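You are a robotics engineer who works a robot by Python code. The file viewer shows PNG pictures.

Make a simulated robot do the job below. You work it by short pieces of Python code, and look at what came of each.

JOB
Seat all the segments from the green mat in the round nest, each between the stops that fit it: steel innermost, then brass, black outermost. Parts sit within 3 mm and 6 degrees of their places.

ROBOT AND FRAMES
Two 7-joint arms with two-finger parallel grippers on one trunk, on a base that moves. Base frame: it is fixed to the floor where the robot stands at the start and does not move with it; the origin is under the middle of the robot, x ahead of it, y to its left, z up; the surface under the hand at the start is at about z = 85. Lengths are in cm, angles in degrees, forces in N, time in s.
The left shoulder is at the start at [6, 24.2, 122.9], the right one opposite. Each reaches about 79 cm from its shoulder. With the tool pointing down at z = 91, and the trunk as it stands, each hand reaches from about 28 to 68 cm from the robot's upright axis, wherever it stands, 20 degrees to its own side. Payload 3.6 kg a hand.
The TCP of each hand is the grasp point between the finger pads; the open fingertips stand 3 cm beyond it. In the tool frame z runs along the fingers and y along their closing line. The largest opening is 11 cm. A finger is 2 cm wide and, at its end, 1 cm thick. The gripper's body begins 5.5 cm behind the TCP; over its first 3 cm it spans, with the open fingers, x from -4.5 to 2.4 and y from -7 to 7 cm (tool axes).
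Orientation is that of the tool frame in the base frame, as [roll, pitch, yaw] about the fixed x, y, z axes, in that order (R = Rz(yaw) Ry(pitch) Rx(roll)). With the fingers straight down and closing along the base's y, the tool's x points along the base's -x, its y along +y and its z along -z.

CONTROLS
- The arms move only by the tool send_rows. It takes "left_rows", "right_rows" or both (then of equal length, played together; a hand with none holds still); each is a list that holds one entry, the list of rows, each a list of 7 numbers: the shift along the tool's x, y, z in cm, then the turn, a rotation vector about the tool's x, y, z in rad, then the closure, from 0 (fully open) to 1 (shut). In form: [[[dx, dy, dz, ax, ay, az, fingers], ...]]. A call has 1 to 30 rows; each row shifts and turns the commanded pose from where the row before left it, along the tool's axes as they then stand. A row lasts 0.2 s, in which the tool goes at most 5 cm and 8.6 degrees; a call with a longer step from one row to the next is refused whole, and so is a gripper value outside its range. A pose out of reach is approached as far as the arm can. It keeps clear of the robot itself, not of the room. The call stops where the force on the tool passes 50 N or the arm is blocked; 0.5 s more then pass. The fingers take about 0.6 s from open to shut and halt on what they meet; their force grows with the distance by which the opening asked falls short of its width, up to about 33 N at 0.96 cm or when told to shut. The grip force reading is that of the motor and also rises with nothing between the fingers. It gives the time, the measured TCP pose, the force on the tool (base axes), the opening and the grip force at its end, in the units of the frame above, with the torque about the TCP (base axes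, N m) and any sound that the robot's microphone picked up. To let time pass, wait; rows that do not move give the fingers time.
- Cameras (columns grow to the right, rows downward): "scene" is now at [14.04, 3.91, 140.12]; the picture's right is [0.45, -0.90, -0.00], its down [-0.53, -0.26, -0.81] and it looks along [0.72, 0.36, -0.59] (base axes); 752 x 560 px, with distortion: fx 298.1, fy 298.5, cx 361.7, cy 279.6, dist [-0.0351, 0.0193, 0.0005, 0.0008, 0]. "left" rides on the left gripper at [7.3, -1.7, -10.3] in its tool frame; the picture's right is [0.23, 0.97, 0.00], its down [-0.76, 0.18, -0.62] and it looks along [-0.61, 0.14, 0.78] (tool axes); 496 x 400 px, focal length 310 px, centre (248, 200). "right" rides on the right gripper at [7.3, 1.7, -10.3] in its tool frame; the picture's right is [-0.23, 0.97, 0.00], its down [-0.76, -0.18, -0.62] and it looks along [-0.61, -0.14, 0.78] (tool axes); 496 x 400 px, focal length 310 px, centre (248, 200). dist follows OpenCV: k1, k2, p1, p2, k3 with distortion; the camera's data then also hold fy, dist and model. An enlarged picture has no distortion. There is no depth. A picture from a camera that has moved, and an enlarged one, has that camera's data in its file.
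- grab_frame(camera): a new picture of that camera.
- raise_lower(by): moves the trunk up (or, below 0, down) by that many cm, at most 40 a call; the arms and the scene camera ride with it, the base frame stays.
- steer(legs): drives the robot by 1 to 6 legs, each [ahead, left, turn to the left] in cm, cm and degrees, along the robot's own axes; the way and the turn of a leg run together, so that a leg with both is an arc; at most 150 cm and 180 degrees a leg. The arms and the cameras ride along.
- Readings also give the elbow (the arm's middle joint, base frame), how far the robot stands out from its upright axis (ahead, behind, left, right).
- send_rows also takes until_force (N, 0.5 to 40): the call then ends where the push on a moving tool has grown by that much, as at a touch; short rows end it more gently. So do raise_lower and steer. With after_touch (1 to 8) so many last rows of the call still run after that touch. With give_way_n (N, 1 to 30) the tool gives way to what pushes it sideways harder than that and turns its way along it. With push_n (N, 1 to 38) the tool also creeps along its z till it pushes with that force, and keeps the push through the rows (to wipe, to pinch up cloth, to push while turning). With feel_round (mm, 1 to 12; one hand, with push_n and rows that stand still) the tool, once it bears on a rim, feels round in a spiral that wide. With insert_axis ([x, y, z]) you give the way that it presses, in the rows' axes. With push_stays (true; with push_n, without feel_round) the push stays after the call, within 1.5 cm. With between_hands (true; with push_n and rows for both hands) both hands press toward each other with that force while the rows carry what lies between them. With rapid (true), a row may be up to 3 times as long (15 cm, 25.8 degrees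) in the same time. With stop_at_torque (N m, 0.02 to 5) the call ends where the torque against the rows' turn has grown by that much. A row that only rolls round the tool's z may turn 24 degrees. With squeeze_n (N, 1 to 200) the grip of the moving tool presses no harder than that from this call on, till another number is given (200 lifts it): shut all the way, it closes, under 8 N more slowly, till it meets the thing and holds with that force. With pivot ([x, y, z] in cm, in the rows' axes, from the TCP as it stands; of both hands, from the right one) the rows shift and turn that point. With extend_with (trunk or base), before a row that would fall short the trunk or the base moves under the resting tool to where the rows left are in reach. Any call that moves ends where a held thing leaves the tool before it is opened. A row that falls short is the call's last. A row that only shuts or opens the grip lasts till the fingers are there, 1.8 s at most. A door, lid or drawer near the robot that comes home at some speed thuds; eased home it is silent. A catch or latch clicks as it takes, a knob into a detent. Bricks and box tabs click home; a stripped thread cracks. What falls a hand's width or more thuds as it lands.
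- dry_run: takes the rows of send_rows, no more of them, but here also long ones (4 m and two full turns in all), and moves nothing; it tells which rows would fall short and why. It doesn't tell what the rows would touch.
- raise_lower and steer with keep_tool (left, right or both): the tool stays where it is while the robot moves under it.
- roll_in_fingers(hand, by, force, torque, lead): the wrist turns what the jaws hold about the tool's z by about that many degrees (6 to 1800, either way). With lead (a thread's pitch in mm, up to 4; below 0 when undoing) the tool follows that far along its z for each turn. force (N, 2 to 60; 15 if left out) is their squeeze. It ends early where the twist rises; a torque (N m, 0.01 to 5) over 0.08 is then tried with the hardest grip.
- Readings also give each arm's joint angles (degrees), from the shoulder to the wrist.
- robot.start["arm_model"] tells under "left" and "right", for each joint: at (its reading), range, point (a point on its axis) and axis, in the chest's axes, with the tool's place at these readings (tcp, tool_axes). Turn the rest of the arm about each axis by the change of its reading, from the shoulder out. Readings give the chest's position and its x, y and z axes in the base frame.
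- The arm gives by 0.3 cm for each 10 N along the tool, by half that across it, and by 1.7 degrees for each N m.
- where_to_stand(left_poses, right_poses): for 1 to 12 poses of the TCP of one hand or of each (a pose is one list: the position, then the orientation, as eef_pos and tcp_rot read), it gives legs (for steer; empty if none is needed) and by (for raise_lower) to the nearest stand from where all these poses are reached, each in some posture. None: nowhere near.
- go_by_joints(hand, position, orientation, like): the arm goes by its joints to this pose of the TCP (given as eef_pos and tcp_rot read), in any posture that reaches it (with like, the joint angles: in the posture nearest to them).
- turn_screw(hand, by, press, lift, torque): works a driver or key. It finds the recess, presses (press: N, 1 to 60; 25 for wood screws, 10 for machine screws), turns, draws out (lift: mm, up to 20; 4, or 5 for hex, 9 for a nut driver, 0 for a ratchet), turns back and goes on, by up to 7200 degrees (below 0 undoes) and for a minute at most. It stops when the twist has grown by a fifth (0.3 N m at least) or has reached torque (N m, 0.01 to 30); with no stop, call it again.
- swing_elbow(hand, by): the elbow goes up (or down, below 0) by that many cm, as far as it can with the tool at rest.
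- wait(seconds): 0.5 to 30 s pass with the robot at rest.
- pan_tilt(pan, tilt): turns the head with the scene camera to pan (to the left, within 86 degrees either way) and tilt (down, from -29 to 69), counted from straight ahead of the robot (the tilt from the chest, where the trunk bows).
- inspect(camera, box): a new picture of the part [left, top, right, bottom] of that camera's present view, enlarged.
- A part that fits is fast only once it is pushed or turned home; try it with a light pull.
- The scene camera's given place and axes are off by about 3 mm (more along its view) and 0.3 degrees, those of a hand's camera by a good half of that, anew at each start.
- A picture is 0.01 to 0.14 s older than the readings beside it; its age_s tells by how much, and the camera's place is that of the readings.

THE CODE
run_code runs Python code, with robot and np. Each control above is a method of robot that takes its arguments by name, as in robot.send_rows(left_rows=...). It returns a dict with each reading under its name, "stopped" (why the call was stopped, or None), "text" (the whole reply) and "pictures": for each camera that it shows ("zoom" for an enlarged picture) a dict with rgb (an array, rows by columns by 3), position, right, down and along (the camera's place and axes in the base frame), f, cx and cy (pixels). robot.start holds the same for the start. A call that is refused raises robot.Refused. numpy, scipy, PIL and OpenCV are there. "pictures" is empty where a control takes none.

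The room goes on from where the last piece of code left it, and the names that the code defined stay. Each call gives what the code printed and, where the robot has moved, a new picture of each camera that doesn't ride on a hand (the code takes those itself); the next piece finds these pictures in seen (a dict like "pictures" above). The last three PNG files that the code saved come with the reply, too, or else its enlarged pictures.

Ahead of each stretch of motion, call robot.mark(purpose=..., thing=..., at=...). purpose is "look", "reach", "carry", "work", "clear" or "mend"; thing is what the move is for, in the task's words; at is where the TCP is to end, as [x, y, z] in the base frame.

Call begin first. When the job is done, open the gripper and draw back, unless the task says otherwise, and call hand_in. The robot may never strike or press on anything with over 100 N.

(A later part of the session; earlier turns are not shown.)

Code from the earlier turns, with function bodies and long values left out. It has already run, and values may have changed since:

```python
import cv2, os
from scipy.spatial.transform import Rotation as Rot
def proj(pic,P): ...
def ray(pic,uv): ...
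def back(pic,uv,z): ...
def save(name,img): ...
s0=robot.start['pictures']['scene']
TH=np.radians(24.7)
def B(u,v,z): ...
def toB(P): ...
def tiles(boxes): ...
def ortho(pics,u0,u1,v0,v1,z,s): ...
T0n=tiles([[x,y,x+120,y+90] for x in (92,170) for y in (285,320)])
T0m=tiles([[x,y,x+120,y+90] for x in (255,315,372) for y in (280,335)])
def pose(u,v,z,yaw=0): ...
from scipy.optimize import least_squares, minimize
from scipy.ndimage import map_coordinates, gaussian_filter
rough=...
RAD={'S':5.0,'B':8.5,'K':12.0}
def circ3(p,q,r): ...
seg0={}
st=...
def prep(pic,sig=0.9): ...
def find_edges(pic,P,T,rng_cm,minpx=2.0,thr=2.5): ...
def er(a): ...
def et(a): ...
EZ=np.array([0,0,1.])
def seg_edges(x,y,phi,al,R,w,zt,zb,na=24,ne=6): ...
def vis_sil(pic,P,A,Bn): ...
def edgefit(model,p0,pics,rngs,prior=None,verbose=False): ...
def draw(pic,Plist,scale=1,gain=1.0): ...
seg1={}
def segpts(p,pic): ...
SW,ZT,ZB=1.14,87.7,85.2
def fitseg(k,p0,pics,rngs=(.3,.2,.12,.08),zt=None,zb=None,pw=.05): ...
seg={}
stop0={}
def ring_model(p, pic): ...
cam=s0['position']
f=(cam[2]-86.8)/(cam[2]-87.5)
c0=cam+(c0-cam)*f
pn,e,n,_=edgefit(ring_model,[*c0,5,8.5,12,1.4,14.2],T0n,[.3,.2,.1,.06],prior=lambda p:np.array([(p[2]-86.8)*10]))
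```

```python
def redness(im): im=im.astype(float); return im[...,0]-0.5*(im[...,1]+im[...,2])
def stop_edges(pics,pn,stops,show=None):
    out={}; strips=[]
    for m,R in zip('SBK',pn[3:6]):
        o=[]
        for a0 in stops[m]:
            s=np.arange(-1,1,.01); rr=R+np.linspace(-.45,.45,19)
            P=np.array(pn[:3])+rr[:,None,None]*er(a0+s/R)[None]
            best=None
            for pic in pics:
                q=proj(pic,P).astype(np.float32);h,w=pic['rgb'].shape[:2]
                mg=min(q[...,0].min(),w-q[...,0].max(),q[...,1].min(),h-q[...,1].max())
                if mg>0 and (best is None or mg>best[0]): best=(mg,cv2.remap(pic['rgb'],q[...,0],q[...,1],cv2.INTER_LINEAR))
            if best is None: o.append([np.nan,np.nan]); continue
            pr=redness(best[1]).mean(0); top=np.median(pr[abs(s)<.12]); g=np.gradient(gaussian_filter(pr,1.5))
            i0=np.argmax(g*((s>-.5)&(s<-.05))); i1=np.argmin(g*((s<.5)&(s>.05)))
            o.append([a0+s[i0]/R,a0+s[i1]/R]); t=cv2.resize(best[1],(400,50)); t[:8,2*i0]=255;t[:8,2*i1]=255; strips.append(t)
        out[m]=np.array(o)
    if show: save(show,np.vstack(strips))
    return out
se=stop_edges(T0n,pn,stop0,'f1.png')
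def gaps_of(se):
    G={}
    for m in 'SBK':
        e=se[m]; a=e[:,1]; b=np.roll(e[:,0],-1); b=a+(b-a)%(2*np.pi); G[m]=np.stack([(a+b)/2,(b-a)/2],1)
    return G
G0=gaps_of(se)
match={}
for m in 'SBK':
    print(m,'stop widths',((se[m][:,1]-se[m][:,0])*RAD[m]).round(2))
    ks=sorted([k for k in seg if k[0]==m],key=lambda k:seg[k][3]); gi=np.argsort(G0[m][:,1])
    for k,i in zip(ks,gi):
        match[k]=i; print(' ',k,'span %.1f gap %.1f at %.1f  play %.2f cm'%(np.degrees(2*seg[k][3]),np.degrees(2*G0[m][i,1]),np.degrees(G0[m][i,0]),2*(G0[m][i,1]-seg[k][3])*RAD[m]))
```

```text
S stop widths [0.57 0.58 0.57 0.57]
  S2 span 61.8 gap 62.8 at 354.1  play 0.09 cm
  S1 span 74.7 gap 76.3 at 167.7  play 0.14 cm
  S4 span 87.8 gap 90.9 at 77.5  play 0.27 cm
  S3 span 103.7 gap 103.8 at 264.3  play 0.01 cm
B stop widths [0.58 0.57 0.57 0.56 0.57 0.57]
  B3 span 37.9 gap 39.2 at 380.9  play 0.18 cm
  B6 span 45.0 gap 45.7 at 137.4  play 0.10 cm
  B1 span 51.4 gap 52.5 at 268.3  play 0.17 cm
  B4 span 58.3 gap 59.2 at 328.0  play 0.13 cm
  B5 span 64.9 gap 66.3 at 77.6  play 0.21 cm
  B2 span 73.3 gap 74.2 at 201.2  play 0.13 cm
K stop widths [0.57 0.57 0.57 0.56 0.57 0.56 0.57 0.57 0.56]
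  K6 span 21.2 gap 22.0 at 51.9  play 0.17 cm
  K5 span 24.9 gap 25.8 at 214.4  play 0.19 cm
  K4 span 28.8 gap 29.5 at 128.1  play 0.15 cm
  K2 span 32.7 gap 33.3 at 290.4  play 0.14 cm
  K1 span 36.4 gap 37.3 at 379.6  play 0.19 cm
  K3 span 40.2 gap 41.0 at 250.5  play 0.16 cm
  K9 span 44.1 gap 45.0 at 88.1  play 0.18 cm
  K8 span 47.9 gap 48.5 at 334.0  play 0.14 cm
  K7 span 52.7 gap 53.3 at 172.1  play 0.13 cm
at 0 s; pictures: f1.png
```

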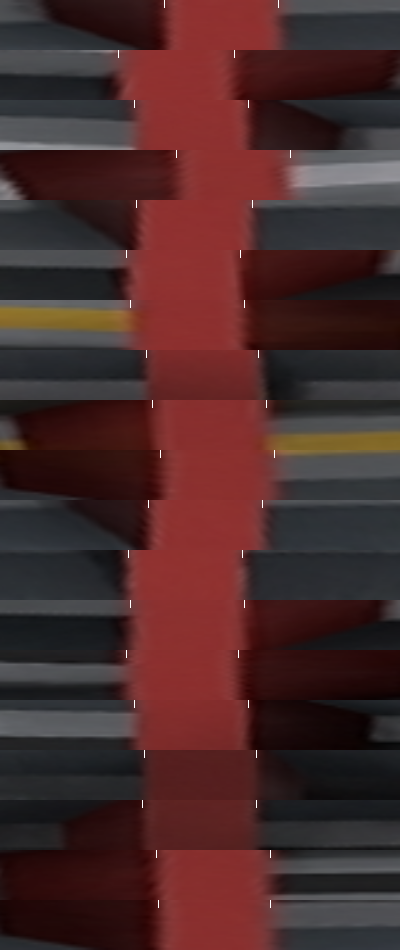

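```python
AM=robot.start['arm_model']['left']; AP=np.array(AM['point']); AX=np.array(AM['axis']); AX/=np.linalg.norm(AX,axis=1)[:,None]
Q0=np.array(AM['at']); QR=np.array(AM['range']); TCP0=np.array(AM['tcp']); TR0=np.array(AM['tool_axes']).T
def rv(a,t):
    K=np.array([[0,-a[2],a[1]],[a[2],0,-a[0]],[-a[1],a[0],0]]); return np.eye(3)+np.sin(t)*K+(1-np.cos(t))*K@K
def fk(q):
    R=np.eye(3);t=np.zeros(3);pts=[];axs=[]
    for i in range(7):
        pts.append(R@AP[i]+t);axs.append(R@AX[i])
        Ri=rv(AX[i],np.radians(q[i]-Q0[i])); t=R@(AP[i]-Ri@AP[i])+t; R=R@Ri
    return R@TCP0+t,R@TR0,np.array(pts),np.array(axs)
def ik(q,p,Rt,it=40,center=.0):
    q=np.array(q,float)
    for _ in range(it):
        t,R,pts,axs=fk(q); e=np.r_[p-t,20*Rot.from_matrix(Rt@R.T).as_rotvec()]
        J=np.vstack([np.cross(axs,t-pts).T,20*axs.T]); Ji=J.T@np.linalg.inv(J@J.T+1.0*np.eye(6))
        x=(q-QR.mean(1))/(QR[:,1]-QR[:,0])*2; g=-x**5*center; g[3]=0; g[6]=0
        dq=Ji@e+(np.eye(7)-np.linalg.pinv(J)@J)@g; dq*=min(1,.25/(abs(dq).max()+1e-9))
        q=q+np.degrees(dq); q[:6]=np.clip(q[:6],QR[:6,0],QR[:6,1])
        if np.linalg.norm(e)<.02 and abs(dq).max()<2e-3: break
    t,R,pts,axs=fk(q); return q,np.linalg.norm(np.r_[p-t,20*Rot.from_matrix(Rt@R.T).as_rotvec()]),pts
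def Rdown(psi): # psi: direction of the tool's y axis in the base frame
    y=er(psi); z=-EZ; return np.stack([np.cross(y,z),y,z],1)
def chest_of(x,y,h,dz=0,tilt=6.39,cx=3.66):
    Rh=rv(EZ,np.radians(h)); return np.array([x,y,123.06+dz])+Rh@[cx,0,0], Rh@rv(np.array([0,1.,0]),np.radians(tilt))
targets={k:np.array([*seg[k][:2],89.5]) for k in seg}
for k in seg: targets['n'+k]=np.array([*pn[:2],90.3])+RAD[k[0]]*er(G0[k[0]][match[k],0])
def evalstand(x,y,h,dz,verbose=False):
    cp,cR=chest_of(x,y,h,dz); sh=cp+cR@AP[1]; out=[]
    for k,p in targets.items():
        q,e,pts=ik(Q0,cR.T@(p-cp),cR.T@Rdown(np.pi/2),it=50,center=.3)
        mg=np.minimum(q-QR[:,0],QR[:,1]-q)[:6]; out.append((k,e,np.linalg.norm(p+19*EZ-sh),mg.min(),mg.argmin(),(cp+cR@pts[3])[2]))
        if verbose: print(k,'e %.2f d %.1f'%out[-1][1:3],q.round(0),(cp+cR@pts[3]).round(0))
    d=[o[2] for o in out]; w=min(out,key=lambda o:o[3])
    print((x,y,h,dz),'axis',toB([x,y,0])[:2].round(1),'shoulder',toB(sh).round(1),'d %.1f..%.1f'%(min(d),max(d)),'bad',[o[0] for o in out if o[1]>.1],'margin',w[0],round(w[3]),w[4],'elbow z %.0f'%min(o[5] for o in out))
for s_ in [(22.8,15.1,-30,10),(11.3,3.9,-30,0),(14.8,1.2,-20,0),(15,3,-20,5),(20,2,-10,5),(13,5,-30,5)]: evalstand(*s_)
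```

```text
(22.8, 15.1, -30, 10) axis [27.   4.2] shoulder [ 50.   13.6 132.9] d 24.9..49.8 bad ['nS1', 'nS3', 'nS4', 'nB2', 'nB6', 'nK4', 'nK5', 'nK7'] margin nS1 0 2 elbow z 112
(11.3, 3.9, -30, 0) axis [11.9 -1.2] shoulder [ 34.9   8.2 122.9] d 21.4..54.7 bad ['K4'] margin K4 0 3 elbow z 113
(14.8, 1.2, -20, 0) axis [13.9 -5.1] shoulder [ 34.9   8.2 122.9] d 21.4..54.7 bad ['K4'] margin K4 0 3 elbow z 112
(15, 3, -20, 5) axis [14.9 -3.5] shoulder [ 35.9   9.7 127.9] d 24.5..55.5 bad [] margin K4 1 3 elbow z 113
(20, 2, -10, 5) axis [19.  -6.5] shoulder [ 37.4  10.1 127.9] d 23.6..54.6 bad ['K4'] margin K4 0 3 elbow z 113
(13, 5, -30, 5) axis [13.9 -0.9] shoulder [ 36.9   8.5 127.9] d 23.8..54.7 bad ['K4'] margin K4 0 3 elbow z 114
at 0 s; pictures: none, as the robot has not moved
```

```python
for s_ in [(17.3,2.8,-20,12),(13.9,5.5,-30,12),(21.5,1,-10,12)]: evalstand(*s_)
r=robot.grab_frame(camera='left'); L0=r['pictures']['left']; print({k:v for k,v in L0.items() if k!='rgb'}); print(r['text'])
save('f1.png',draw(L0,[ring_model(pn,None)[0]]+[seg_edges(*seg[k],RAD[k[0]],SW,ZT,ZB)[0] for k in seg],2))
```

```text
(17.3, 2.8, -20, 12) axis [16.9 -4.7] shoulder [ 37.9   8.6 134.9] d 29.3..56.9 bad ['nK5'] margin nK5 0 2 elbow z 115
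(13.9, 5.5, -30, 12) axis [14.9 -0.8] shoulder [ 37.9   8.6 134.9] d 29.3..56.8 bad ['nB2', 'nK3', 'nK4', 'nK5'] margin nB2 0 2 elbow z 116
(21.5, 1, -10, 12) axis [20.  -8.1] shoulder [ 38.3   8.6 134.9] d 29.2..56.6 bad [] margin nB2 4 2 elbow z 114
{'position': array([ 30.88,  39.07, 128.95]), 'right': array([-2.271e-01,  9.738e-01,  9.000e-04]), 'down': array([0.762 , 0.1772, 0.6228]), 'along': array([ 0.6064,  0.1422, -0.7824]), 'f': 309.7, 'cx': 248.0, 'cy': 200.0, 'age_s': 0.014}
taken
at 0 s; pictures: f1.png
```

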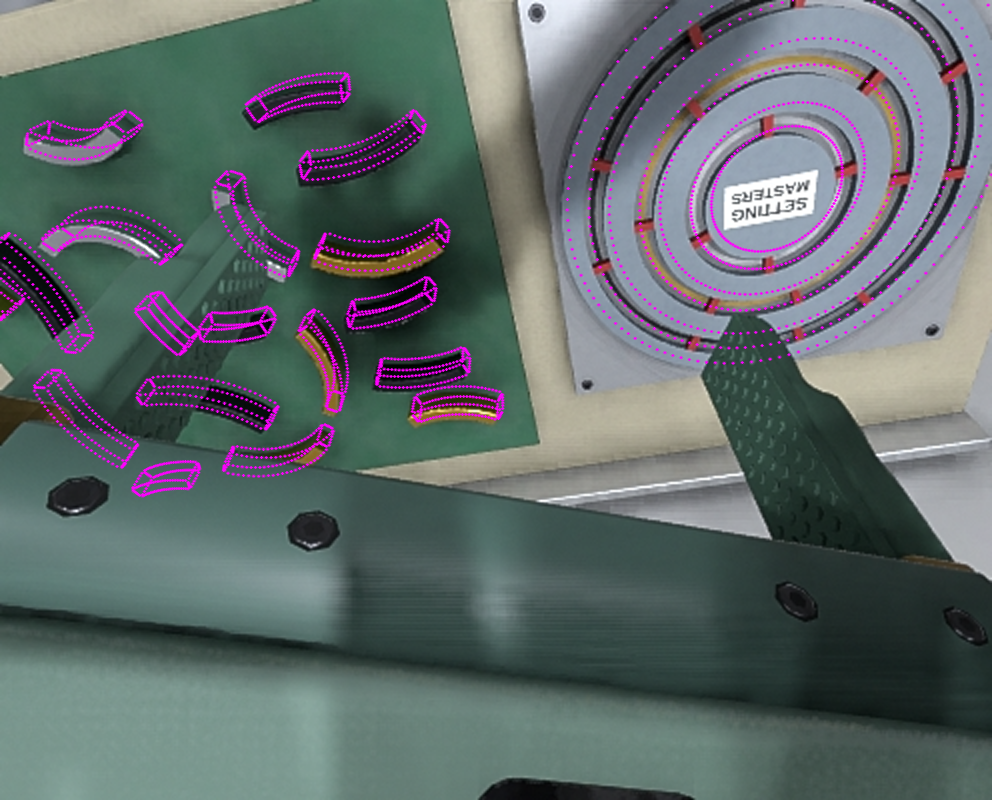

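```python
def zoom(cam,box): return robot.inspect(camera=cam,box=[int(b) for b in box])['pictures']['zoom']
def handtiles(boxes=None):
    boxes=boxes or [[x,y,x+180,y+145] for x in (0,158,316) for y in (0,120)]
    return [zoom('left',b) for b in boxes]
H0=handtiles(); print(H0[0]['rgb'].shape,H0[0]['f'])
robot.mark(purpose='look',thing='room for the base beside the table legs',at=[38.0,40.8,118.7])
r=robot.pan_tilt(pan=0,tilt=69); print(r['text'])
save('f1.png',H0[4]['rgb'])
```

```text
(400, 496, 3) 853.3
time: 1.4
left_eef_pos: [38.03, 40.84, 118.71]
left_tcp_rot: [-180.0, 0.0, -179.8]
left_contact_force: [0.2, 0.5, -0.6]
left_torque: [0.01, 0.0, 0.0]
left_opening: 11.0
left_finger_force: 0.0
left_joint angles: [110.1, 77.3, -77.3, 110.5, 163.9, -149.2, 97.4]
left_elbow: [15.13, 53.99, 125.58]
right_eef_pos: [50.57, -35.54, 118.39]
right_tcp_rot: [180.0, 0.0, 179.9]
right_contact_force: [0.0, 0.6, 0.4]
right_torque: [0.0, -0.01, 0.0]
right_opening: 11.0
right_finger_force: 0.0
right_joint angles: [114.2, 54.3, -89.5, 85.2, -130.4, 134.1, 162.5]
right_elbow: [25.75, -47.67, 129.13]
trunk travel left (down, up): [-34.4, 41.9]
robot x, y, heading: [0.31, 0.11, -0.2]
stands out: [55.5, 27.0, 60.6, 54.2]
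chest position: [3.97, -0.07, 123.06]
chest axes: [[0.9938, 0.0, -0.1113], [0.0, 1.0, 0.0], [0.1113, 0.0, 0.9938]]
head pan, tilt: [-0.1, 68.8]
at 1 s; pictures: scene, f1.png
```

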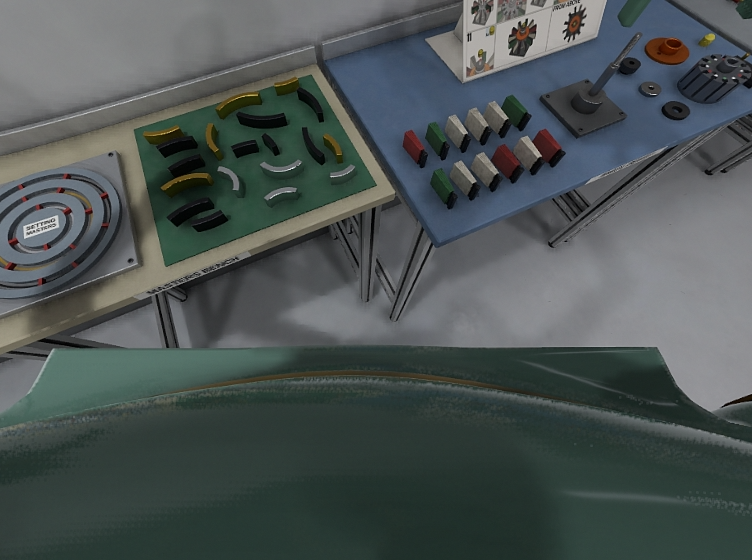

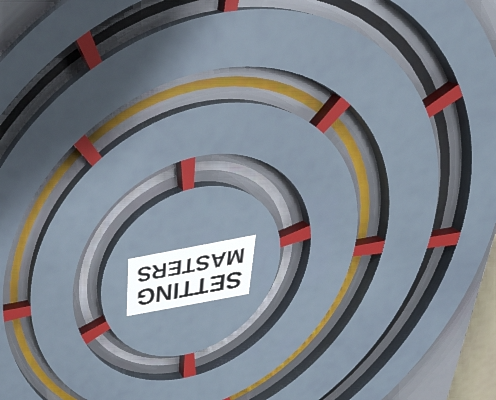

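```python
s1=seen['scene']; print(back(s1,[[394,319],[365,301],[550,247]],0).round(1), back(s1,[[437,245],[395,195],[752,118]],85).round(1))
T1=tiles([[0,150,150,262],[0,205,150,317],[130,100,255,193],[140,160,265,253],[205,70,330,163],[245,125,370,218]])
for ps in ([(95,-5)],[(100,0)],[(100,-15)],[(105,10)],[(98,-25)],[(110,0)],[(90,-20),(63.5,50.5)],[(86,-18),(70,49)],[(81.5,-17.7),(70,49),(51,8.7)]):
    r=robot.where_to_stand(left_poses=[pose(u,v,89.5,25) for u,v in ps]); print(ps,r['text'].replace('\n',' '))
```

```text
[[ 44.7 -15.1   0. ]
 [ 53.4  -1.6   0. ]
 [ 82.3 -97.2   0. ]] [[ 38.6 -14.5  85. ]
 [ 50.2  -6.9  85. ]
 [ 71.2 -89.5  85. ]]
[(95, -5)] legs: [[30.0, 15.0, 0.0], [0.0, 0.0, -15.0]] by: 0.0
[(100, 0)] legs: [[22.5, 15.0, 0.0], [0.0, 0.0, -30.0]] by: -10.0
[(100, -15)] legs: [[30.0, 15.0, 0.0], [0.0, 0.0, -60.0]] by: 0.0
[(105, 10)] legs: [[22.5, 30.0, 0.0], [0.0, 0.0, -60.0]] by: 0.0
[(98, -25)] legs: [[30.0, 15.0, 0.0], [0.0, 0.0, -60.0]] by: 0.0
[(110, 0)] legs: [[30.0, 15.0, 0.0], [0.0, 0.0, -60.0]] by: 0.0
[(90, -20), (63.5, 50.5)] legs: [[22.5, 7.5, 0.0], [0.0, 0.0, -30.0]] by: -10.0
[(86, -18), (70, 49)] legs: [[22.5, 7.5, 0.0], [0.0, 0.0, -15.0]] by: -10.0
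[(81.5, -17.7), (70, 49), (51, 8.7)] legs: [[22.5, 15.0, 0.0], [0.0, 0.0, -30.0]] by: 10.0
at 1 s; pictures: scene, 031_zoom.png, 032_zoom.png, 033_zoom.png
```

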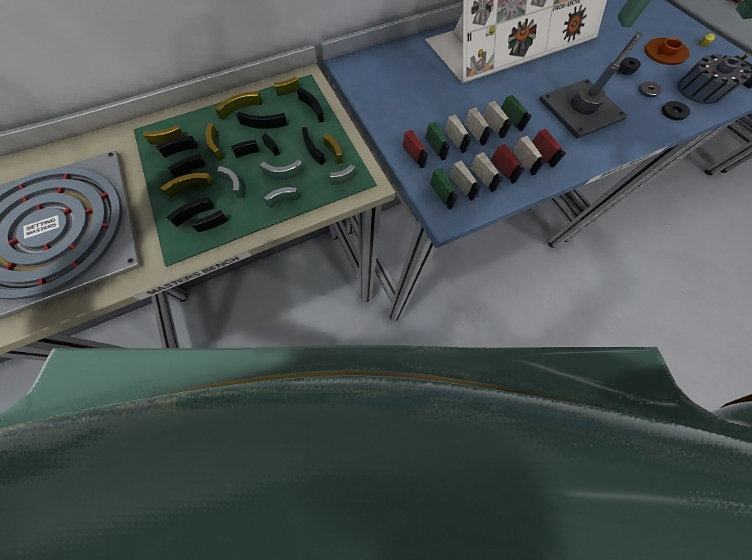

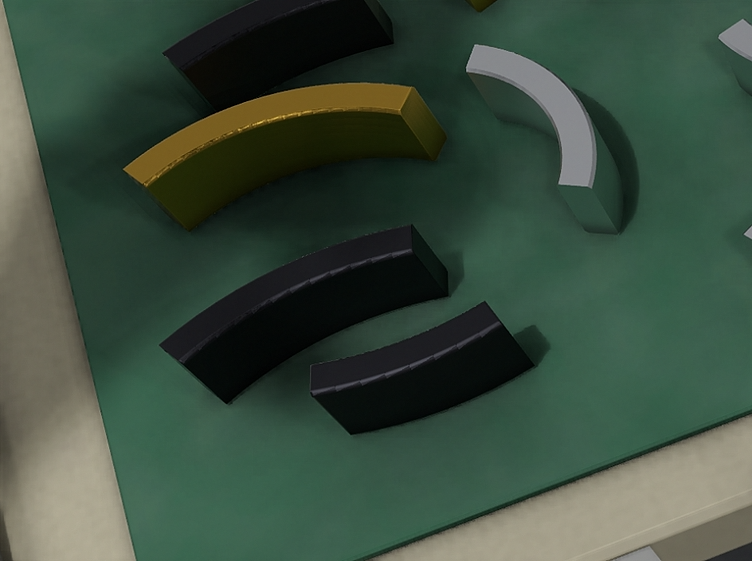

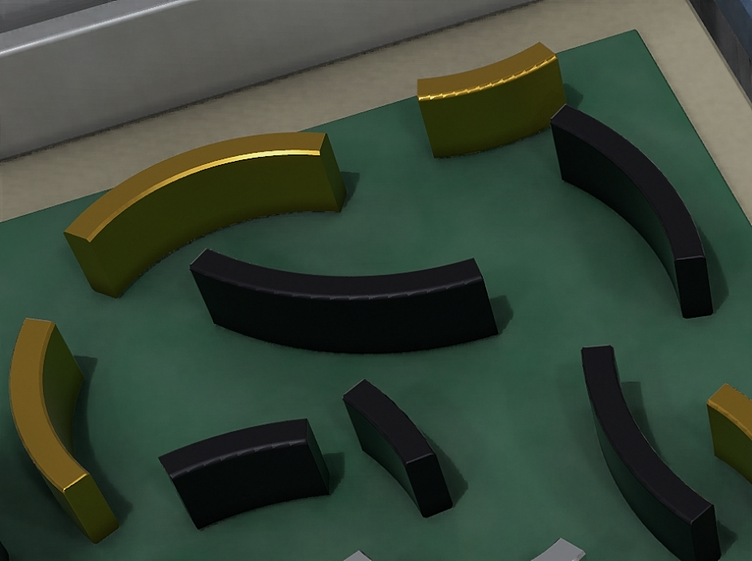

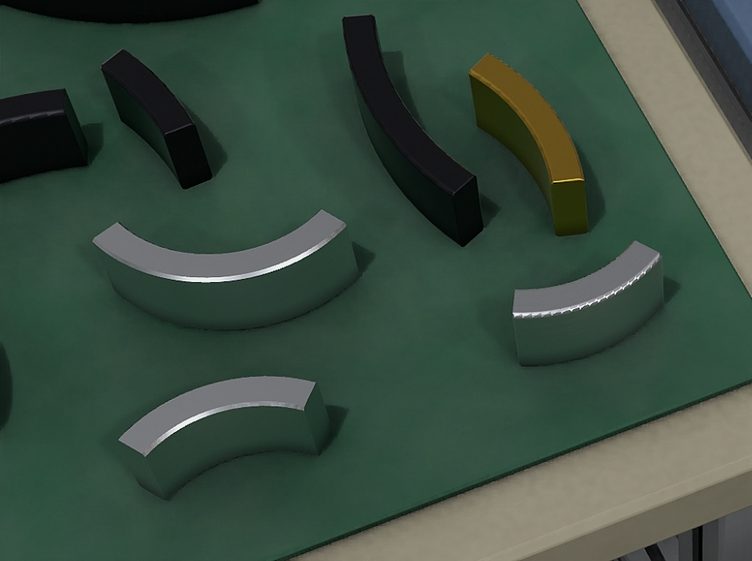

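```python
def brief(r):
    print('t',r['time'],'stop',r['stopped'],'pos',r['left_eef_pos'],'rot',r['left_tcp_rot'],'F',r['left_contact_force'],'T',r['left_torque'],'open',r['left_opening'],r['left_finger_force'],'q',r['left_joint angles'],'elb',r['left_elbow'],'chest',r['chest position'])
robot.mark(purpose='reach',thing='working height for the segments and the nest',at=[38.0,40.8,128.7])
r=robot.raise_lower(by=10); print(r['text']); cur=r
H1=handtiles()
```

```text
time: 3.1
left_eef_pos: [38.21, 40.79, 128.64]
left_tcp_rot: [180.0, -0.3, 180.0]
left_contact_force: [0.3, 0.5, 0.0]
left_torque: [0.0, -0.03, 0.01]
left_opening: 11.0
left_finger_force: 0.0
left_joint angles: [113.5, 74.3, -87.5, 106.0, 157.9, -142.3, 89.6]
left_elbow: [13.85, 53.53, 137.25]
right_eef_pos: [50.47, -35.47, 128.2]
right_tcp_rot: [179.9, -0.3, -180.0]
right_contact_force: [0.2, 0.3, 0.4]
right_torque: [0.01, 0.01, 0.03]
right_opening: 11.0
right_finger_force: 0.1
right_joint angles: [106.9, 50.6, -85.6, 78.6, -135.0, 136.2, 158.1]
right_elbow: [25.13, -46.57, 138.75]
trunk travel left (down, up): [-44.4, 31.9]
robot x, y, heading: [0.31, 0.11, -0.2]
stands out: [55.9, 27.0, 59.9, 52.9]
chest position: [1.88, 0.05, 133.15]
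chest axes: [[0.9988, 0.0, -0.0495], [0.0, 1.0, -0.0001], [0.0495, 0.0001, 0.9988]]
head pan, tilt: [-0.1, 68.8]
at 3 s; pictures: scene, 048_zoom.png, 049_zoom.png, 050_zoom.png
```

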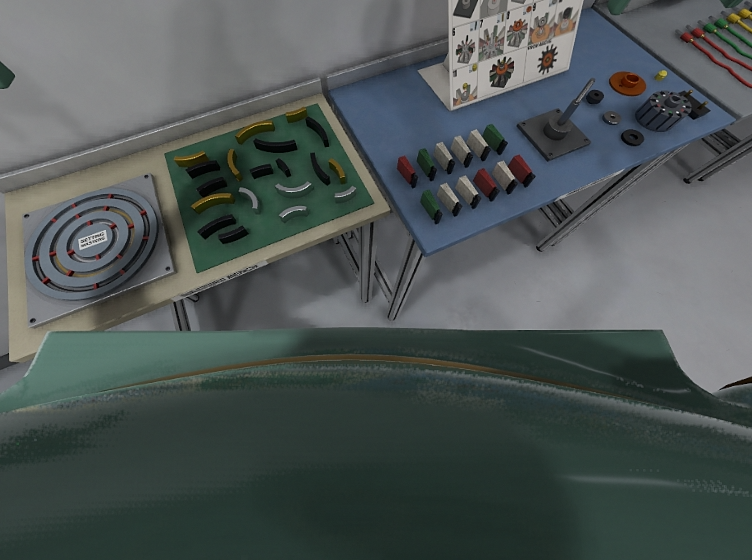

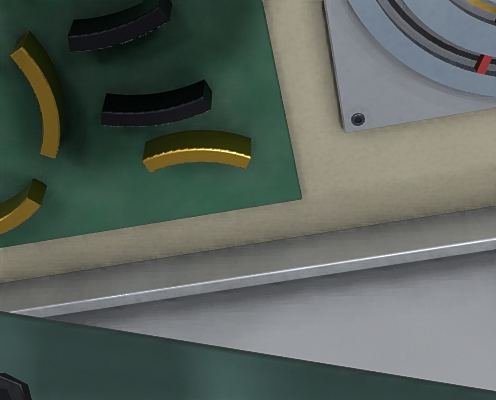

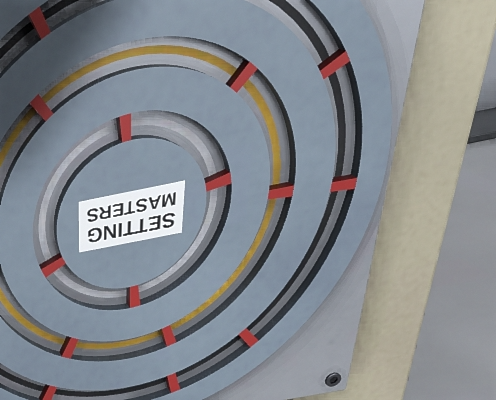

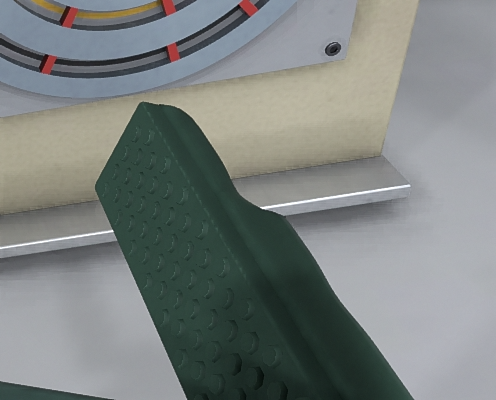

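```python
T2=tiles([[15,175,175,294],[170,140,295,233],[245,105,370,198],[180,170,305,263],[250,150,375,243]])
def chest_of(x,y,h,dz=0,tilt=2.84,cx=1.57):
    Rh=rv(EZ,np.radians(h)); return np.array([x,y,133.15+dz])+Rh@[cx,0,0], Rh@rv(np.array([0,1.,0]),np.radians(tilt))
def stand_for(us,vs,h):
    off=rv(EZ,np.radians(h))@[3.5,24.2,0]; p=B(np.array(us,float),np.array(vs,float),np.array(0.))-off; return round(p[0],1),round(p[1],1),h,0
for us,vs,h in [(37,8.5,-20),(37,8.5,-15),(37,10,-10),(36,10,-10),(36,10,-5),(38,10,-15),(35,9,-15)]:
    s_=stand_for(us,vs,h); print('legs dist',[round(np.hypot(s_[0]-a_,s_[1]-b_),1) for a_,b_ in [(44.7,-15.1),(53.4,-1.6),(38.6,-14.5)]],end=' '); evalstand(*s_)
evalstand(*stand_for(37,8.5,-20),verbose=True)
```

```text
legs dist [np.float64(31.1), np.float64(35.0), np.float64(25.8)] (np.float64(18.5), np.float64(1.6), -20, 0) axis [17.5 -6.3] shoulder [ 37.    8.4 133.1] d 28.2..56.7 bad [] margin nK5 3 2 elbow z 115
legs dist [np.float64(29.0), np.float64(33.1), np.float64(23.7)] (np.float64(20.4), np.float64(0.7), -15, 0) axis [18.8 -7.9] shoulder [ 37.    8.5 133.1] d 28.2..56.7 bad [] margin nB3 7 2 elbow z 114
legs dist [np.float64(28.2), np.float64(31.7), np.float64(23.1)] (np.float64(21.8), np.float64(1.3), -10, 0) axis [20.3 -7.9] shoulder [ 37.    9.9 133.1] d 28.2..56.8 bad [] margin nK7 8 2 elbow z 113
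legs dist [np.float64(28.7), np.float64(32.6), np.float64(23.5)] (np.float64(20.9), np.float64(0.9), -10, 0) axis [19.4 -7.9] shoulder [ 36.   10.  133.1] d 28.7..57.6 bad [] margin nS4 8 2 elbow z 114
legs dist [np.float64(26.7), np.float64(30.6), np.float64(21.6)] (np.float64(22.9), np.float64(0.3), -5, 0) axis [20.9 -9.3] shoulder [ 36.   10.  133.1] d 28.7..57.6 bad [] margin nK7 9 2 elbow z 113
legs dist [np.float64(29.8), np.float64(33.0), np.float64(24.7)] (np.float64(20.7), np.float64(2.5), -15, 0) axis [19.9 -6.4] shoulder [ 38.   10.  133.1] d 27.7..56.1 bad [] margin nK7 6 2 elbow z 114
legs dist [np.float64(30.5), np.float64(35.1), np.float64(25.0)] (np.float64(18.4), np.float64(0.3), -15, 0) axis [16.8 -7.4] shoulder [ 35.    8.9 133.1] d 29.2..57.9 bad [] margin nK6 9 0 elbow z 114
S1 e 0.00 d 31.8 [ 33.  59. -79. 128.  68. -92. 119.] [ 48.  43. 117.]
S2 e 0.00 d 39.1 [ 49.  36. -86. 110.  79. -98. 126.] [ 54.  32. 115.]
S3 e 0.00 d 35.1 [ 38.  59. -78. 120.  74. -88. 110.] [ 49.  43. 118.]
S4 e 0.00 d 33.5 [ 30.  76. -76. 124.  68. -72.  97.] [ 45.  49. 124.]
B1 e 0.00 d 46.9 [ 35.  83. -74.  89.  98. -56.  42.] [ 44.  51. 128.]
B2 e 0.00 d 51.8 [ 47.  57. -66.  73.  94. -81.  57.] [ 52.  41. 120.]
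B3 e 0.00 d 56.1 [ 54.  36. -62.  54.  90. -89.  60.] [ 56.  31. 117.]
B4 e 0.00 d 42.0 [ 37.  77. -73. 103.  85. -66.  69.] [ 46.  49. 125.]
B5 e 0.00 d 35.4 [ 25.  89. -78. 119.  67. -51.  79.] [ 42.  52. 130.]
B6 e 0.00 d 43.3 [ 51.  39. -81.  99.  83. -94. 110.] [ 55.  33. 116.]
K1 e 0.00 d 43.8 [ 34.  84. -75.  98.  91. -56.  53.] [ 44.  51. 128.]
K2 e 0.00 d 38.6 [ 29.  87. -77. 112.  77. -53.  69.] [ 43.  51. 130.]
K3 e 0.00 d 30.8 [ 16.  90. -80. 130.  48. -53.  98.] [ 42.  52. 130.]
K4 e 0.00 d 28.2 [ 14.  84. -79. 136.  45. -65. 110.] [ 42.  51. 127.]
K5 e 0.00 d 39.6 [ 39.  69. -74. 109.  81. -76.  86.] [ 48.  47. 122.]
K6 e 0.00 d 40.6 [ 43.  60. -74. 107.  82. -83.  92.] [ 50.  43. 120.]
K7 e 0.00 d 45.8 [ 46.  59. -71.  92.  88. -81.  78.] [ 51.  42. 120.]
K8 e 0.00 d 52.4 [ 54.  36. -70.  70.  89. -90.  79.] [ 56.  31. 117.]
K9 e 0.00 d 41.6 [ 47.  47. -78. 104.  82. -91. 104.] [ 53.  37. 117.]
nS1 e 0.00 d 46.3 [  94.  134. -138.   91.  101.  -50.   -8.] [ 19.  52. 130.]
nS2 e 0.00 d 47.4 [ 108.  126. -138.   88.   98.  -63.    5.] [ 25.  53. 127.]
nS3 e 0.01 d 42.2 [  40.  107. -119.  102.  101.  -11.    6.] [ 36.  54. 138.]
nS4 e 0.00 d 50.7 [ 119.  136. -131.   77.   97.  -77.   -7.] [ 21.  51. 122.]
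nB1 e 0.00 d 39.6 [  28.  106. -108.  109.   60.  -10.   51.] [ 37.  53. 138.]
nB2 e 0.00 d 42.5 [  70.  122. -143.  102.   98.  -20.   -4.] [ 25.  54. 137.]
nB3 e 0.00 d 51.3 [ 130.  130. -136.   75.   95.  -82.    1.] [ 26.  51. 120.]
nB4 e 0.00 d 45.1 [  36.  103. -105.   94.  115.  -23.    2.] [ 38.  53. 136.]
nB5 e 0.00 d 53.8 [ 131.  136. -127.   65.   94.  -86.  -14.] [ 24.  50. 119.]
nB6 e 0.00 d 50.1 [ 108.  140. -132.   79.  102.  -67.  -17.] [ 17.  51. 125.]
nK1 e 0.00 d 53.4 [ 143.  129. -137.   66.   91.  -90.   -0.] [ 29.  50. 118.]
nK2 e 0.00 d 39.1 [ 19. 104. -92. 110.  68. -17.  51.] [ 39.  53. 137.]
nK3 e 0.00 d 36.6 [  39.  108. -122.  117.   28.  -15.   81.] [ 35.  54. 138.]
nK4 e 0.00 d 53.3 [ 119.  142. -124.   67.   99.  -78.  -25.] [ 18.  50. 121.]
nK5 e 0.00 d 39.3 [  62.  118. -144.  110.   57.  -11.   35.] [ 28.  54. 138.]
nK6 e 0.00 d 56.4 [ 146.  130. -129.   53.   88.  -92.  -15.] [ 30.  50. 117.]
nK7 e 0.00 d 46.3 [  90.  140. -140.   91.  104.  -44.  -20.] [ 16.  51. 132.]
nK8 e 0.00 d 46.2 [ 30. 100. -94.  91. 116. -28.   6.] [ 40.  53. 135.]
nK9 e 0.00 d 56.7 [ 139.  134. -121.   51.   90.  -90.  -24.] [ 26.  50. 118.]
(np.float64(18.5), np.float64(1.6), -20, 0) axis [17.5 -6.3] shoulder [ 37.    8.4 133.1] d 28.2..56.7 bad [] margin nK5 3 2 elbow z 115
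at 3 s; pictures: 054_zoom.png, 055_zoom.png, 056_zoom.png
```

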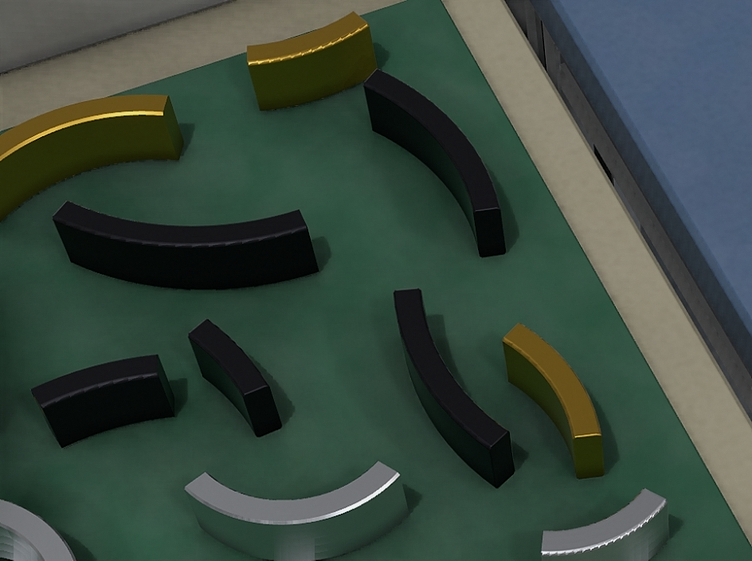

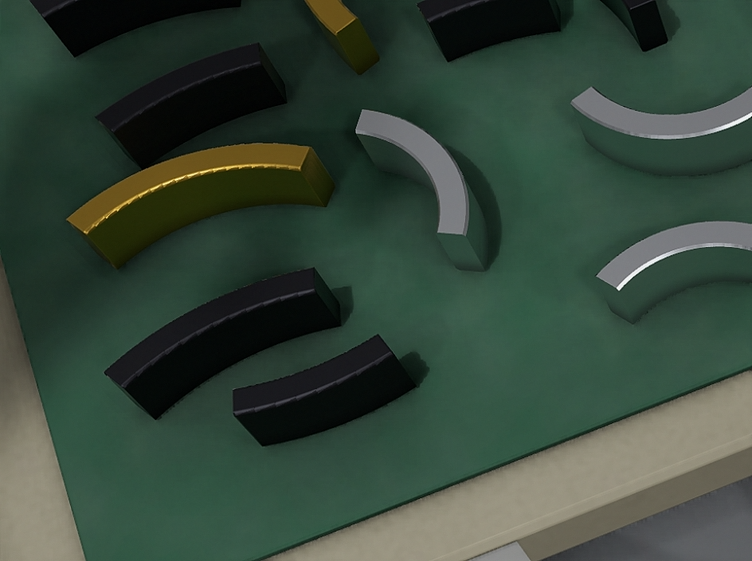

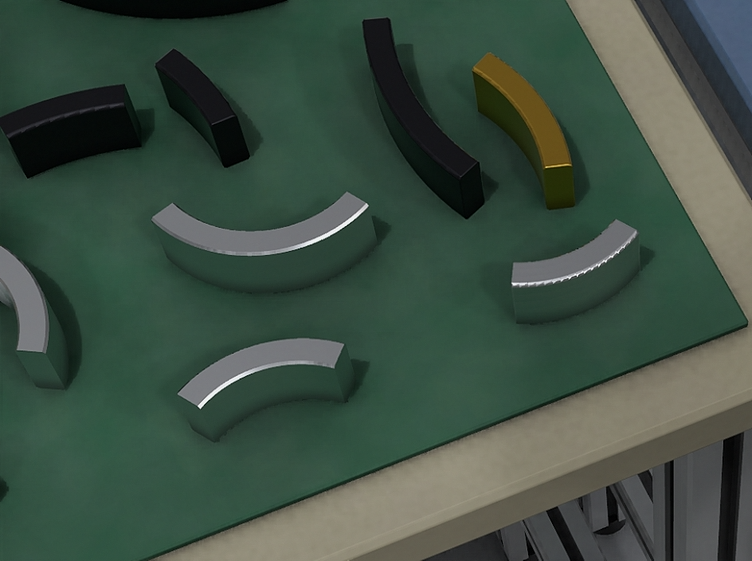

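```python
def use_arm(h):
    global AM,AP,AX,Q0,QR,TCP0,TR0,HAND
    HAND=h; AM=robot.start['arm_model'][h]; AP=np.array(AM['point']); AX=np.array(AM['axis']); AX/=np.linalg.norm(AX,axis=1)[:,None]
    Q0=np.array(AM['at']); QR=np.array(AM['range']); TCP0=np.array(AM['tcp']); TR0=np.array(AM['tool_axes']).T
use_arm('right')
def stand_for(us,vs,h):
    off=rv(EZ,np.radians(h))@[3.5,-24.2,0]; p=B(np.array(us,float),np.array(vs,float),np.array(0.))-off; return float(round(p[0],1)),float(round(p[1],1)),h,0
print(back(s0,[[215,527]],0))
for us,vs,h in [(37,9,40),(37,9,45),(37,9,50),(37,9,55),(38,10,50),(38,10,55),(38,10,60)]:
    s_=stand_for(us,vs,h); print('leg',round(np.hypot(s_[0]-20.3,s_[1]-69.2),1),end=' '); evalstand(*s_)
evalstand(*stand_for(38,10,50),verbose=True)
for ps in ([(81.5,-17.7),(70,49),(51,8.7)],[(81.5,-17.7),(70,49),(51.5,35)],[(90,0),(80,45)]):
    r=robot.where_to_stand(right_poses=[pose(u,v,89.5,25) for u,v in ps]); print(ps,r['text'].replace('\n',' '))
```

```text
[[20.36330651 68.86839241  0.        ]]
leg 30.6 (11.6, 39.9, 40, 0) axis [27.2 31.4] shoulder [ 37.    9.  133.1] d 28.2..56.4 bad ['K4'] margin K4 0 4 elbow z 121
leg 32.5 (10.3, 38.3, 45, 0) axis [25.4 30.5] shoulder [ 37.    9.  133.1] d 28.1..56.3 bad ['K4'] margin K4 0 4 elbow z 122
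leg 34.6 (9.1, 36.5, 50, 0) axis [23.5 29.4] shoulder [ 37.    9.  133.1] d 28.1..56.3 bad ['K4'] margin K4 0 4 elbow z 122
leg 36.6 (8.0, 34.7, 55, 0) axis [21.8 28.2] shoulder [ 37.    9.1 133.1] d 28.2..56.4 bad ['S1', 'K4'] margin S1 0 4 elbow z 122
leg 33.2 (9.6, 37.8, 50, 0) axis [24.5 30.3] shoulder [ 38.   10.  133.1] d 27.7..56.0 bad ['S1', 'K4'] margin S1 0 4 elbow z 122
leg 35.2 (8.5, 36.0, 55, 0) axis [22.8 29.2] shoulder [ 38.   10.  133.1] d 27.7..56.1 bad ['S1', 'K4'] margin S1 0 4 elbow z 122
leg 37.4 (7.6, 34.0, 60, 0) axis [21.1 27.7] shoulder [ 37.9  10.  133.1] d 27.7..56.1 bad ['S1', 'K4'] margin S1 0 4 elbow z 122
S1 e 0.12 d 32.0 [  31.   99. -105.  127. -164.   37.  287.] [ 53.   4. 134.]
S2 e 0.00 d 39.9 [  43.  107. -124.  108. -127.   11.  253.] [ 50.   1. 137.]
S3 e 0.00 d 35.3 [  23.   99.  -91.  119. -143.   32.  270.] [ 54.   4. 135.]
S4 e 0.00 d 33.2 [  22.   88.  -77.  124. -148.   54.  270.] [ 55.   6. 130.]
B1 e 0.00 d 45.9 [  62.   62.  -94.   92. -127.   70.  246.] [ 60.  19. 124.]
B2 e 0.00 d 51.3 [  50.   74.  -84.   74. -109.   63.  213.] [ 58.  13. 126.]
B3 e 0.00 d 56.0 [ 42.  76. -79.  54. -92.  62. 186.] [ 58.  11. 125.]
B4 e 0.00 d 41.4 [  45.   78.  -83.  104. -130.   63.  246.] [ 57.  11. 126.]
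B5 e 0.00 d 34.6 [  45.   74.  -90.  121. -149.   70.  269.] [ 58.  12. 125.]
B6 e 0.00 d 43.9 [ 14. 102. -90.  98. -74.  14. 207.] [ 54.   4. 136.]
K1 e 0.00 d 42.9 [  56.   68.  -91.  100. -132.   69.  250.] [ 59.  16. 124.]
K2 e 0.00 d 37.8 [  50.   73.  -91.  114. -141.   68.  261.] [ 58.  13. 125.]
K3 e 0.00 d 30.0 [  36.   73.  -90.  132. -164.   76.  280.] [ 57.  11. 123.]
K4 e 3.98 d 27.7 [  23.   78.  -85.  137. -164.   74.  285.] [ 55.   8. 124.]
K5 e 0.00 d 39.3 [  29.   89.  -77.  110. -127.   51.  248.] [ 56.   7. 130.]
K6 e 0.00 d 40.5 [  23.   94.  -78.  107. -118.   40.  242.] [ 55.   5. 133.]
K7 e 0.00 d 45.6 [  33.   87.  -77.   93. -110.   51.  225.] [ 56.   7. 130.]
K8 e 0.00 d 52.6 [ 28.  88. -79.  70. -79.  47. 188.] [ 56.   7. 130.]
K9 e 0.00 d 42.0 [  15.  100.  -83.  103. -102.   22.  233.] [ 54.   5. 136.]
nS1 e 0.00 d 44.7 [  76.   16. -115.   96. -132.   75.  297.] [ 54.  43. 123.]
nS2 e 0.00 d 45.8 [  75.   28. -110.   92. -130.   74.  281.] [ 57.  38. 123.]
nS3 e 0.00 d 40.7 [  75.   30. -114.  106. -138.   76.  295.] [ 58.  37. 123.]
nS4 e 0.00 d 49.0 [  75.   16. -111.   82. -126.   74.  282.] [ 54.  43. 123.]
nB1 e 0.00 d 38.1 [  73.   35. -114.  113. -144.   77.  296.] [ 59.  34. 123.]
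nB2 e 0.00 d 41.0 [  76.   17. -118.  106. -138.   76.  308.] [ 54.  43. 123.]
nB3 e 0.00 d 49.7 [  75.   24. -108.   80. -124.   74.  271.] [ 56.  40. 123.]
nB4 e 0.00 d 43.7 [  73.   36. -109.   98. -133.   74.  279.] [ 59.  34. 123.]
nB5 e 0.00 d 52.1 [  75.   11. -109.   71. -122.   75.  275.] [ 52.  45. 123.]
nB6 e 0.00 d 48.5 [  76.    8. -113.   84. -127.   75.  292.] [ 51.  47. 123.]
nK1 e 0.00 d 51.8 [  74.   24. -106.   73. -121.   74.  263.] [ 56.  40. 123.]
nK2 e 0.00 d 37.7 [  70.   45. -110.  114. -144.   77.  287.] [ 60.  29. 123.]
nK3 e 0.00 d 35.2 [  72.   34. -118.  120. -150.   80.  306.] [ 58.  34. 122.]
nK4 e 0.00 d 51.7 [  74.    1. -111.   73. -124.   76.  287.] [ 48.  49. 122.]
nK5 e 0.00 d 37.9 [  76.   18. -121.  113. -144.   77.  316.] [ 54.  42. 123.]
nK6 e 0.00 d 54.7 [  74.   12. -106.   61. -118.   75.  262.] [ 52.  45. 122.]
nK7 e 0.00 d 44.8 [  76.    6. -117.   95. -133.   76.  307.] [ 50.  47. 123.]
nK8 e 0.00 d 44.8 [  73.   40. -107.   95. -131.   74.  272.] [ 59.  32. 123.]
nK9 e 0.00 d 55.0 [  74.    3. -108.   59. -119.   76.  270.] [ 48.  48. 122.]
(9.6, 37.8, 50, 0) axis [24.5 30.3] shoulder [ 38.   10.  133.1] d 27.7..56.0 bad ['S1', 'K4'] margin S1 0 4 elbow z 122
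[(81.5, -17.7), (70, 49), (51, 8.7)] legs: [[15.0, 30.0, 0.0], [0.0, 0.0, 90.0]] by: 0.0
[(81.5, -17.7), (70, 49), (51.5, 35)] legs: [[7.5, 30.0, 0.0], [0.0, 0.0, 60.0]] by: -20.0
[(90, 0), (80, 45)] legs: [[15.0, 37.5, 0.0], [0.0, 0.0, 60.0]] by: -10.0
at 3 s; pictures: scene
```

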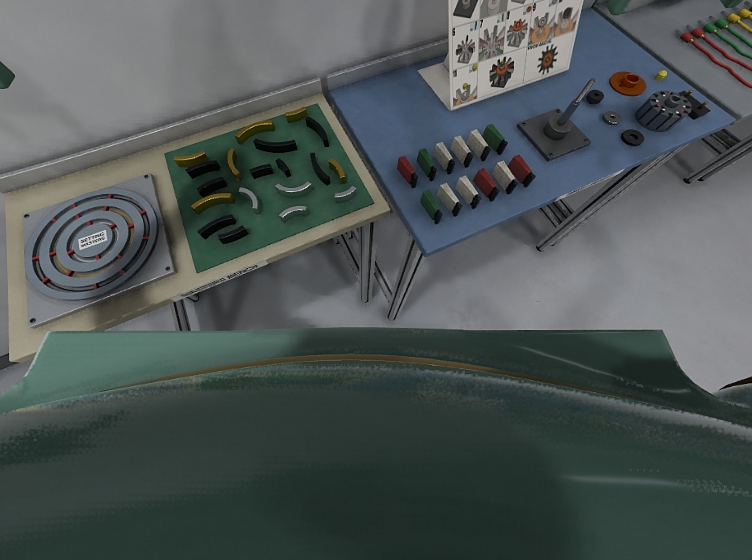

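```python
def ik_fix1(q,p,Rt,it=60):
    q=np.array(q,float)
    for _ in range(it):
        t,R,pts,axs=fk(q); e=np.r_[p-t,20*Rot.from_matrix(Rt@R.T).as_rotvec()]
        J=np.vstack([np.cross(axs,t-pts).T,20*axs.T])[:,1:]
        dq=J.T@np.linalg.solve(J@J.T+.5*np.eye(6),e); dq*=min(1,.3/(abs(dq).max()+1e-9)); q[1:]+=np.degrees(dq)
        if np.linalg.norm(e)<.02: break
    return q,np.linalg.norm(e),pts
S_=stand_for(36.5,9,45); print(S_); cp,cR=chest_of(*S_)
for k in ['K4','K3','S1','S2','B3','nK3','nK9']:
  for dz in (0,4):
    print(k,dz)
    for q1 in (30,50,70,90,110):
        o=[]
        for br in ([-140,70],[70,-70]):
            q,e,pts=ik_fix1([q1,70,-100,110,*br,0],cR.T@(targets[k]+dz*EZ-cp),cR.T@Rdown(np.pi/2)); o.append(str(q.round(0).astype(int))+(' X' if e>.1 else ''))
        print('   ',*o,(cp+cR@pts[3]).round(0))
```

```text
(9.8, 38.1, 45, 0)
K4 0
    [  30   74  -89  135 -170   77  -82] [ 30  74 -89 135  53 -77 142] [ 54.   7. 123.]
    [  50   73 -111  135 -169   73  -74] [  50   73 -111  135   51  -73  146] [ 55.   9. 124.]
    [  70   69 -134  135 -169   68  -64] [  70   69 -134  135   48  -68  153] [ 57.  12. 126.]
    [  90   54 -161  135 -172   57  -40] [  90   54 -161  135   38  -57  171] [ 60.  20. 129.]
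    [ 110   43 -183  138 -173   33  -19] X [ 110   51 -179  138   36  -37  163] X [ 60.  25. 137.]
K4 4
    [  30   78  -84  142 -168   82  -84] [ 30  78 -84 142  59 -82 143] [ 54.   5. 125.]
    [  50   78 -106  142 -167   79  -79] [  50   78 -106  142   57  -78  145] [ 55.   7. 126.]
    [  70   76 -127  142 -166   75  -73] [  70   76 -127  142   55  -75  149] [ 56.   9. 128.]
    [  90   68 -151  142 -166   68  -61] [  90   69 -151  142   51  -68  156] [ 58.  12. 130.]
    [ 110   45 -178  143 -168   46  -29] X [ 110   34 -183  143   23  -41  191] X [ 60.  23. 137.]
K3 0
    [  30   68  -79  129 -163   82  -90] [ 30  68 -79 129  64 -82 137] [ 54.   9. 121.]
    [  50   68 -102  129 -161   76  -81] [  50   68 -102  129   62  -76  141] [ 56.  11. 123.]
    [  70   65 -125  129 -158   69  -71] [  70   65 -125  129   59  -69  147] [ 58.  14. 126.]
    [  90   53 -151  129 -158   56  -51] [  90   53 -151  129   52  -56  159] [ 60.  20. 130.]
    [ 110   26 -179  132 -163   27   -8] X [ 110   21 -182  132   20  -24  198] X [ 59.  33. 138.]
K3 4
    [  30   72  -74  136 -162   88  -93] [ 30  72 -74 136  70 -88 139] [ 54.   8. 122.]
    [  50   72  -96  136 -159   83  -85] [ 50  72 -96 136  69 -83 142] [ 56.   9. 124.]
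    [  70   70 -118  136 -156   76  -78] [  70   70 -118  136   66  -76  145] [ 58.  11. 127.]
    [  90   63 -142  136 -154   67  -65] [  90   63 -142  136   62  -67  151] [ 59.  15. 130.]
    [ 110   20 -180  136 -177   35    7] X [ 110   20 -180  136   21  -35  205] X [ 57.  36. 139.]
S1 0
    [  30   96  -98  127 -157   42  -86] [ 30  96 -98 127  45 -42 116] [ 51.   1. 133.]
    [  50   97 -116  127 -155   43  -89] [  50   97 -116  127   47  -43  113] [ 50.   0. 133.]
    [  70   99 -134  127 -154   46  -95] [  70   99 -134  127   50  -46  109] [ 49.  -1. 132.]
    [  90  104 -150  127 -152   51 -104] [  90  104 -150  127   54  -51  103] [ 47.  -3. 131.]
    [ 110  119 -159  127 -153   66 -126] [ 110  119 -159  127   63  -66   90] [ 40.  -5. 126.]
S1 4
    [  30  103  -94  133 -152   43  -91] [ 30 103 -94 133  51 -43 112] [ 50.   0. 137.]
    [  50  104 -111  133 -150   47  -98] [  50  104 -111  133   55  -47  107] [ 48.  -1. 136.]
    [  70  107 -127  133 -148   53 -107] [  70  107 -127  133   59  -53  101] [ 46.  -3. 134.]
    [  90  114 -141  133 -149   62 -119] [  90  114 -141  133   65  -62   95] [ 42.  -5. 131.]
    [ 110  129 -148  133 -154   80 -140] [ 110  129 -148  133   71  -80   86] [ 35.  -6. 125.]
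S2 0
    [  30  104 -106  109 -123   15 -113] [  30  104 -107  109   64  -15   75] [ 49.  -0. 137.]
    [  50  106 -121  109 -119   21 -125] [  50  106 -121  109   72  -21   66] [ 47.  -2. 136.]
    [  70  111 -134  109 -119   30 -136] [  70  111 -134  109   77  -30   60] [ 44.  -4. 135.]
    [  90  121 -142  109 -124   46 -149] [  90  121 -142  109   80  -46   55] [ 39.  -6. 131.]
    [ 110  137 -141  109 -137   69 -168] [ 110  137 -141  109   81  -69   50] [ 31.  -7. 125.]
S2 4
    [  30  111 -103  115 -113   18 -125] [  30  111 -103  115   76  -18   64] [ 47.  -1. 141.]
    [  50  114 -116  115 -113   28 -135] [  50  114 -116  115   81  -28   59] [ 44.  -3. 139.]
    [  70  120 -126  115 -117   40 -145] [  70  120 -126  115   83  -40   55] [ 40.  -6. 137.]
    [  90  129 -132  115 -126   58 -158] [  90  129 -132  115   85  -58   53] [ 35.  -7. 132.]
    [ 110  142 -132  115 -140   81 -175] [ 110  142 -132  115   86  -81   51] [ 29.  -7. 124.]
B3 0
    [  30   65  -43   50 -122   78 -180] [ 30  65 -43  51 102 -78  44] [ 55.  10. 121.]
    [  50   69  -81   50  -98   66 -176] [ 50  69 -81  51 118 -66  40] [ 57.  11. 124.]
    [  70   68 -116   50  -77   57 -176] [  70   68 -116   51  133  -57   34] [ 58.  13. 126.]
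    [  90   55 -171   50  -23   45 -193] [  90   55 -170   51  180  -45   11] [ 60.  18. 129.]
    [ 110   63 -177   68  -51   30 -165] X [ 110   63 -177   67  143  -30   31] X [ 60.  17. 135.]
B3 4
    [  30   71  -44   59 -121   81 -177] [ 30  71 -44  59 106 -81  50] [ 55.   8. 123.]
    [  50   74  -76   59 -105   72 -174] [ 50  75 -76  59 115 -72  47] [ 56.   9. 126.]
    [  70   74 -105   59  -92   65 -172] [  70   74 -105   59  123  -65   43] [ 57.  10. 128.]
    [  90   71 -137   59  -75   57 -174] [  90   71 -137   59  136  -57   37] [ 58.  12. 130.]
    [ 110   56 -185   64  -28   38 -185] X [ 110   64 -172   65  150  -42   28] X [ 60.  17. 135.]
nK3 0
    [  30   31  -69  117 -183  118 -103] [  30   31  -69  117   77 -118  157] [ 49.  23. 109.]
    [  50   34  -92  117 -165  101  -81] [  50   34  -92  117   78 -101  162] [ 54.  27. 114.]
    [  70   30 -115  117 -150   82  -61] [  70   30 -115  117   77  -82  166] [ 57.  32. 121.]
    [  90   16 -139  117 -136   57  -37] [  90   16 -139  117   74  -57  174] [ 56.  40. 129.]
    [ 110  -35 -177  117 -214   17  104] [ 110  -35 -177  117  -26  -17  293] [ 35.  54. 138.]
nK3 4
    [  30   31  -64  123 -189  131 -110] [  30   31  -64  123   86 -131  165] [ 49.  24. 109.]
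    [  50   35  -86  123 -166  111  -85] [  50   35  -86  123   85 -111  167] [ 55.  27. 115.]
    [  70   33 -108  123 -150   91  -66] [  70   33 -108  123   84  -91  169] [ 58.  31. 122.]
    [  90   23 -130  123 -136   68  -45] [  90   23 -130  123   81  -68  172] [ 57.  37. 130.]
    [ 110   -3 -155  123 -128   31   -9] [ 110   -3 -155  123   68  -31  186] [ 49.  47. 140.]
nK9 0
    [  30  -28  -10   57 -238  115 -154] X [  30  -29   -6   58   14 -113  100] X [ 26.  46. 112.]
    [  50   -7  -58   52 -177  105 -120] [  50   -7  -59   52   69 -105  126] [ 42.  45. 113.]
    [  70   -4 -102   52 -126   81  -98] [  70   -3 -102   52  100  -81  128] [ 46.  47. 121.]
    [  90  -19 -155   52  -53   50  -98] [  90  -19 -155   52  153  -50  108] [ 42.  52. 129.]
    [ 110  -40 -182   75   33   24 -138] X [ 110  -38 -181   77  214  -24   63] X [ 35.  54. 138.]
nK9 4
    [  30  -44   15   66 -263  112 -166] X [  30  -37    2   65    6 -118   96] X [ 29.  45. 110.]
    [  50   -6  -54   60 -185  116 -125] [  50   -6  -54   60   73 -116  133] [ 42.  44. 113.]
    [  70    0  -93   60 -136   91 -100] [ 70   0 -93  60  98 -91 135] [ 48.  46. 121.]
    [  90   -8 -132   60  -86   62  -90] [  90   -8 -132   60  128  -62  124] [ 46.  50. 130.]
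    [ 110  -34 -176   70    4   32 -121] X [ 110  -39 -183   70  217  -34   66] X [ 35.  54. 138.]
at 3 s; pictures: none, as the robot has not moved
```

```python
robot.mark(purpose='look',thing='free room left of the bench before driving',at=[38.2,40.8,128.6])
r=robot.pan_tilt(pan=65,tilt=35); cur=r
R0=robot.grab_frame(camera='right')['pictures']['right']; save('f1.png',cv2.resize(R0['rgb'],None,fx=1.5,fy=1.5))
```

```text
at 5 s; pictures: scene, f1.png
```

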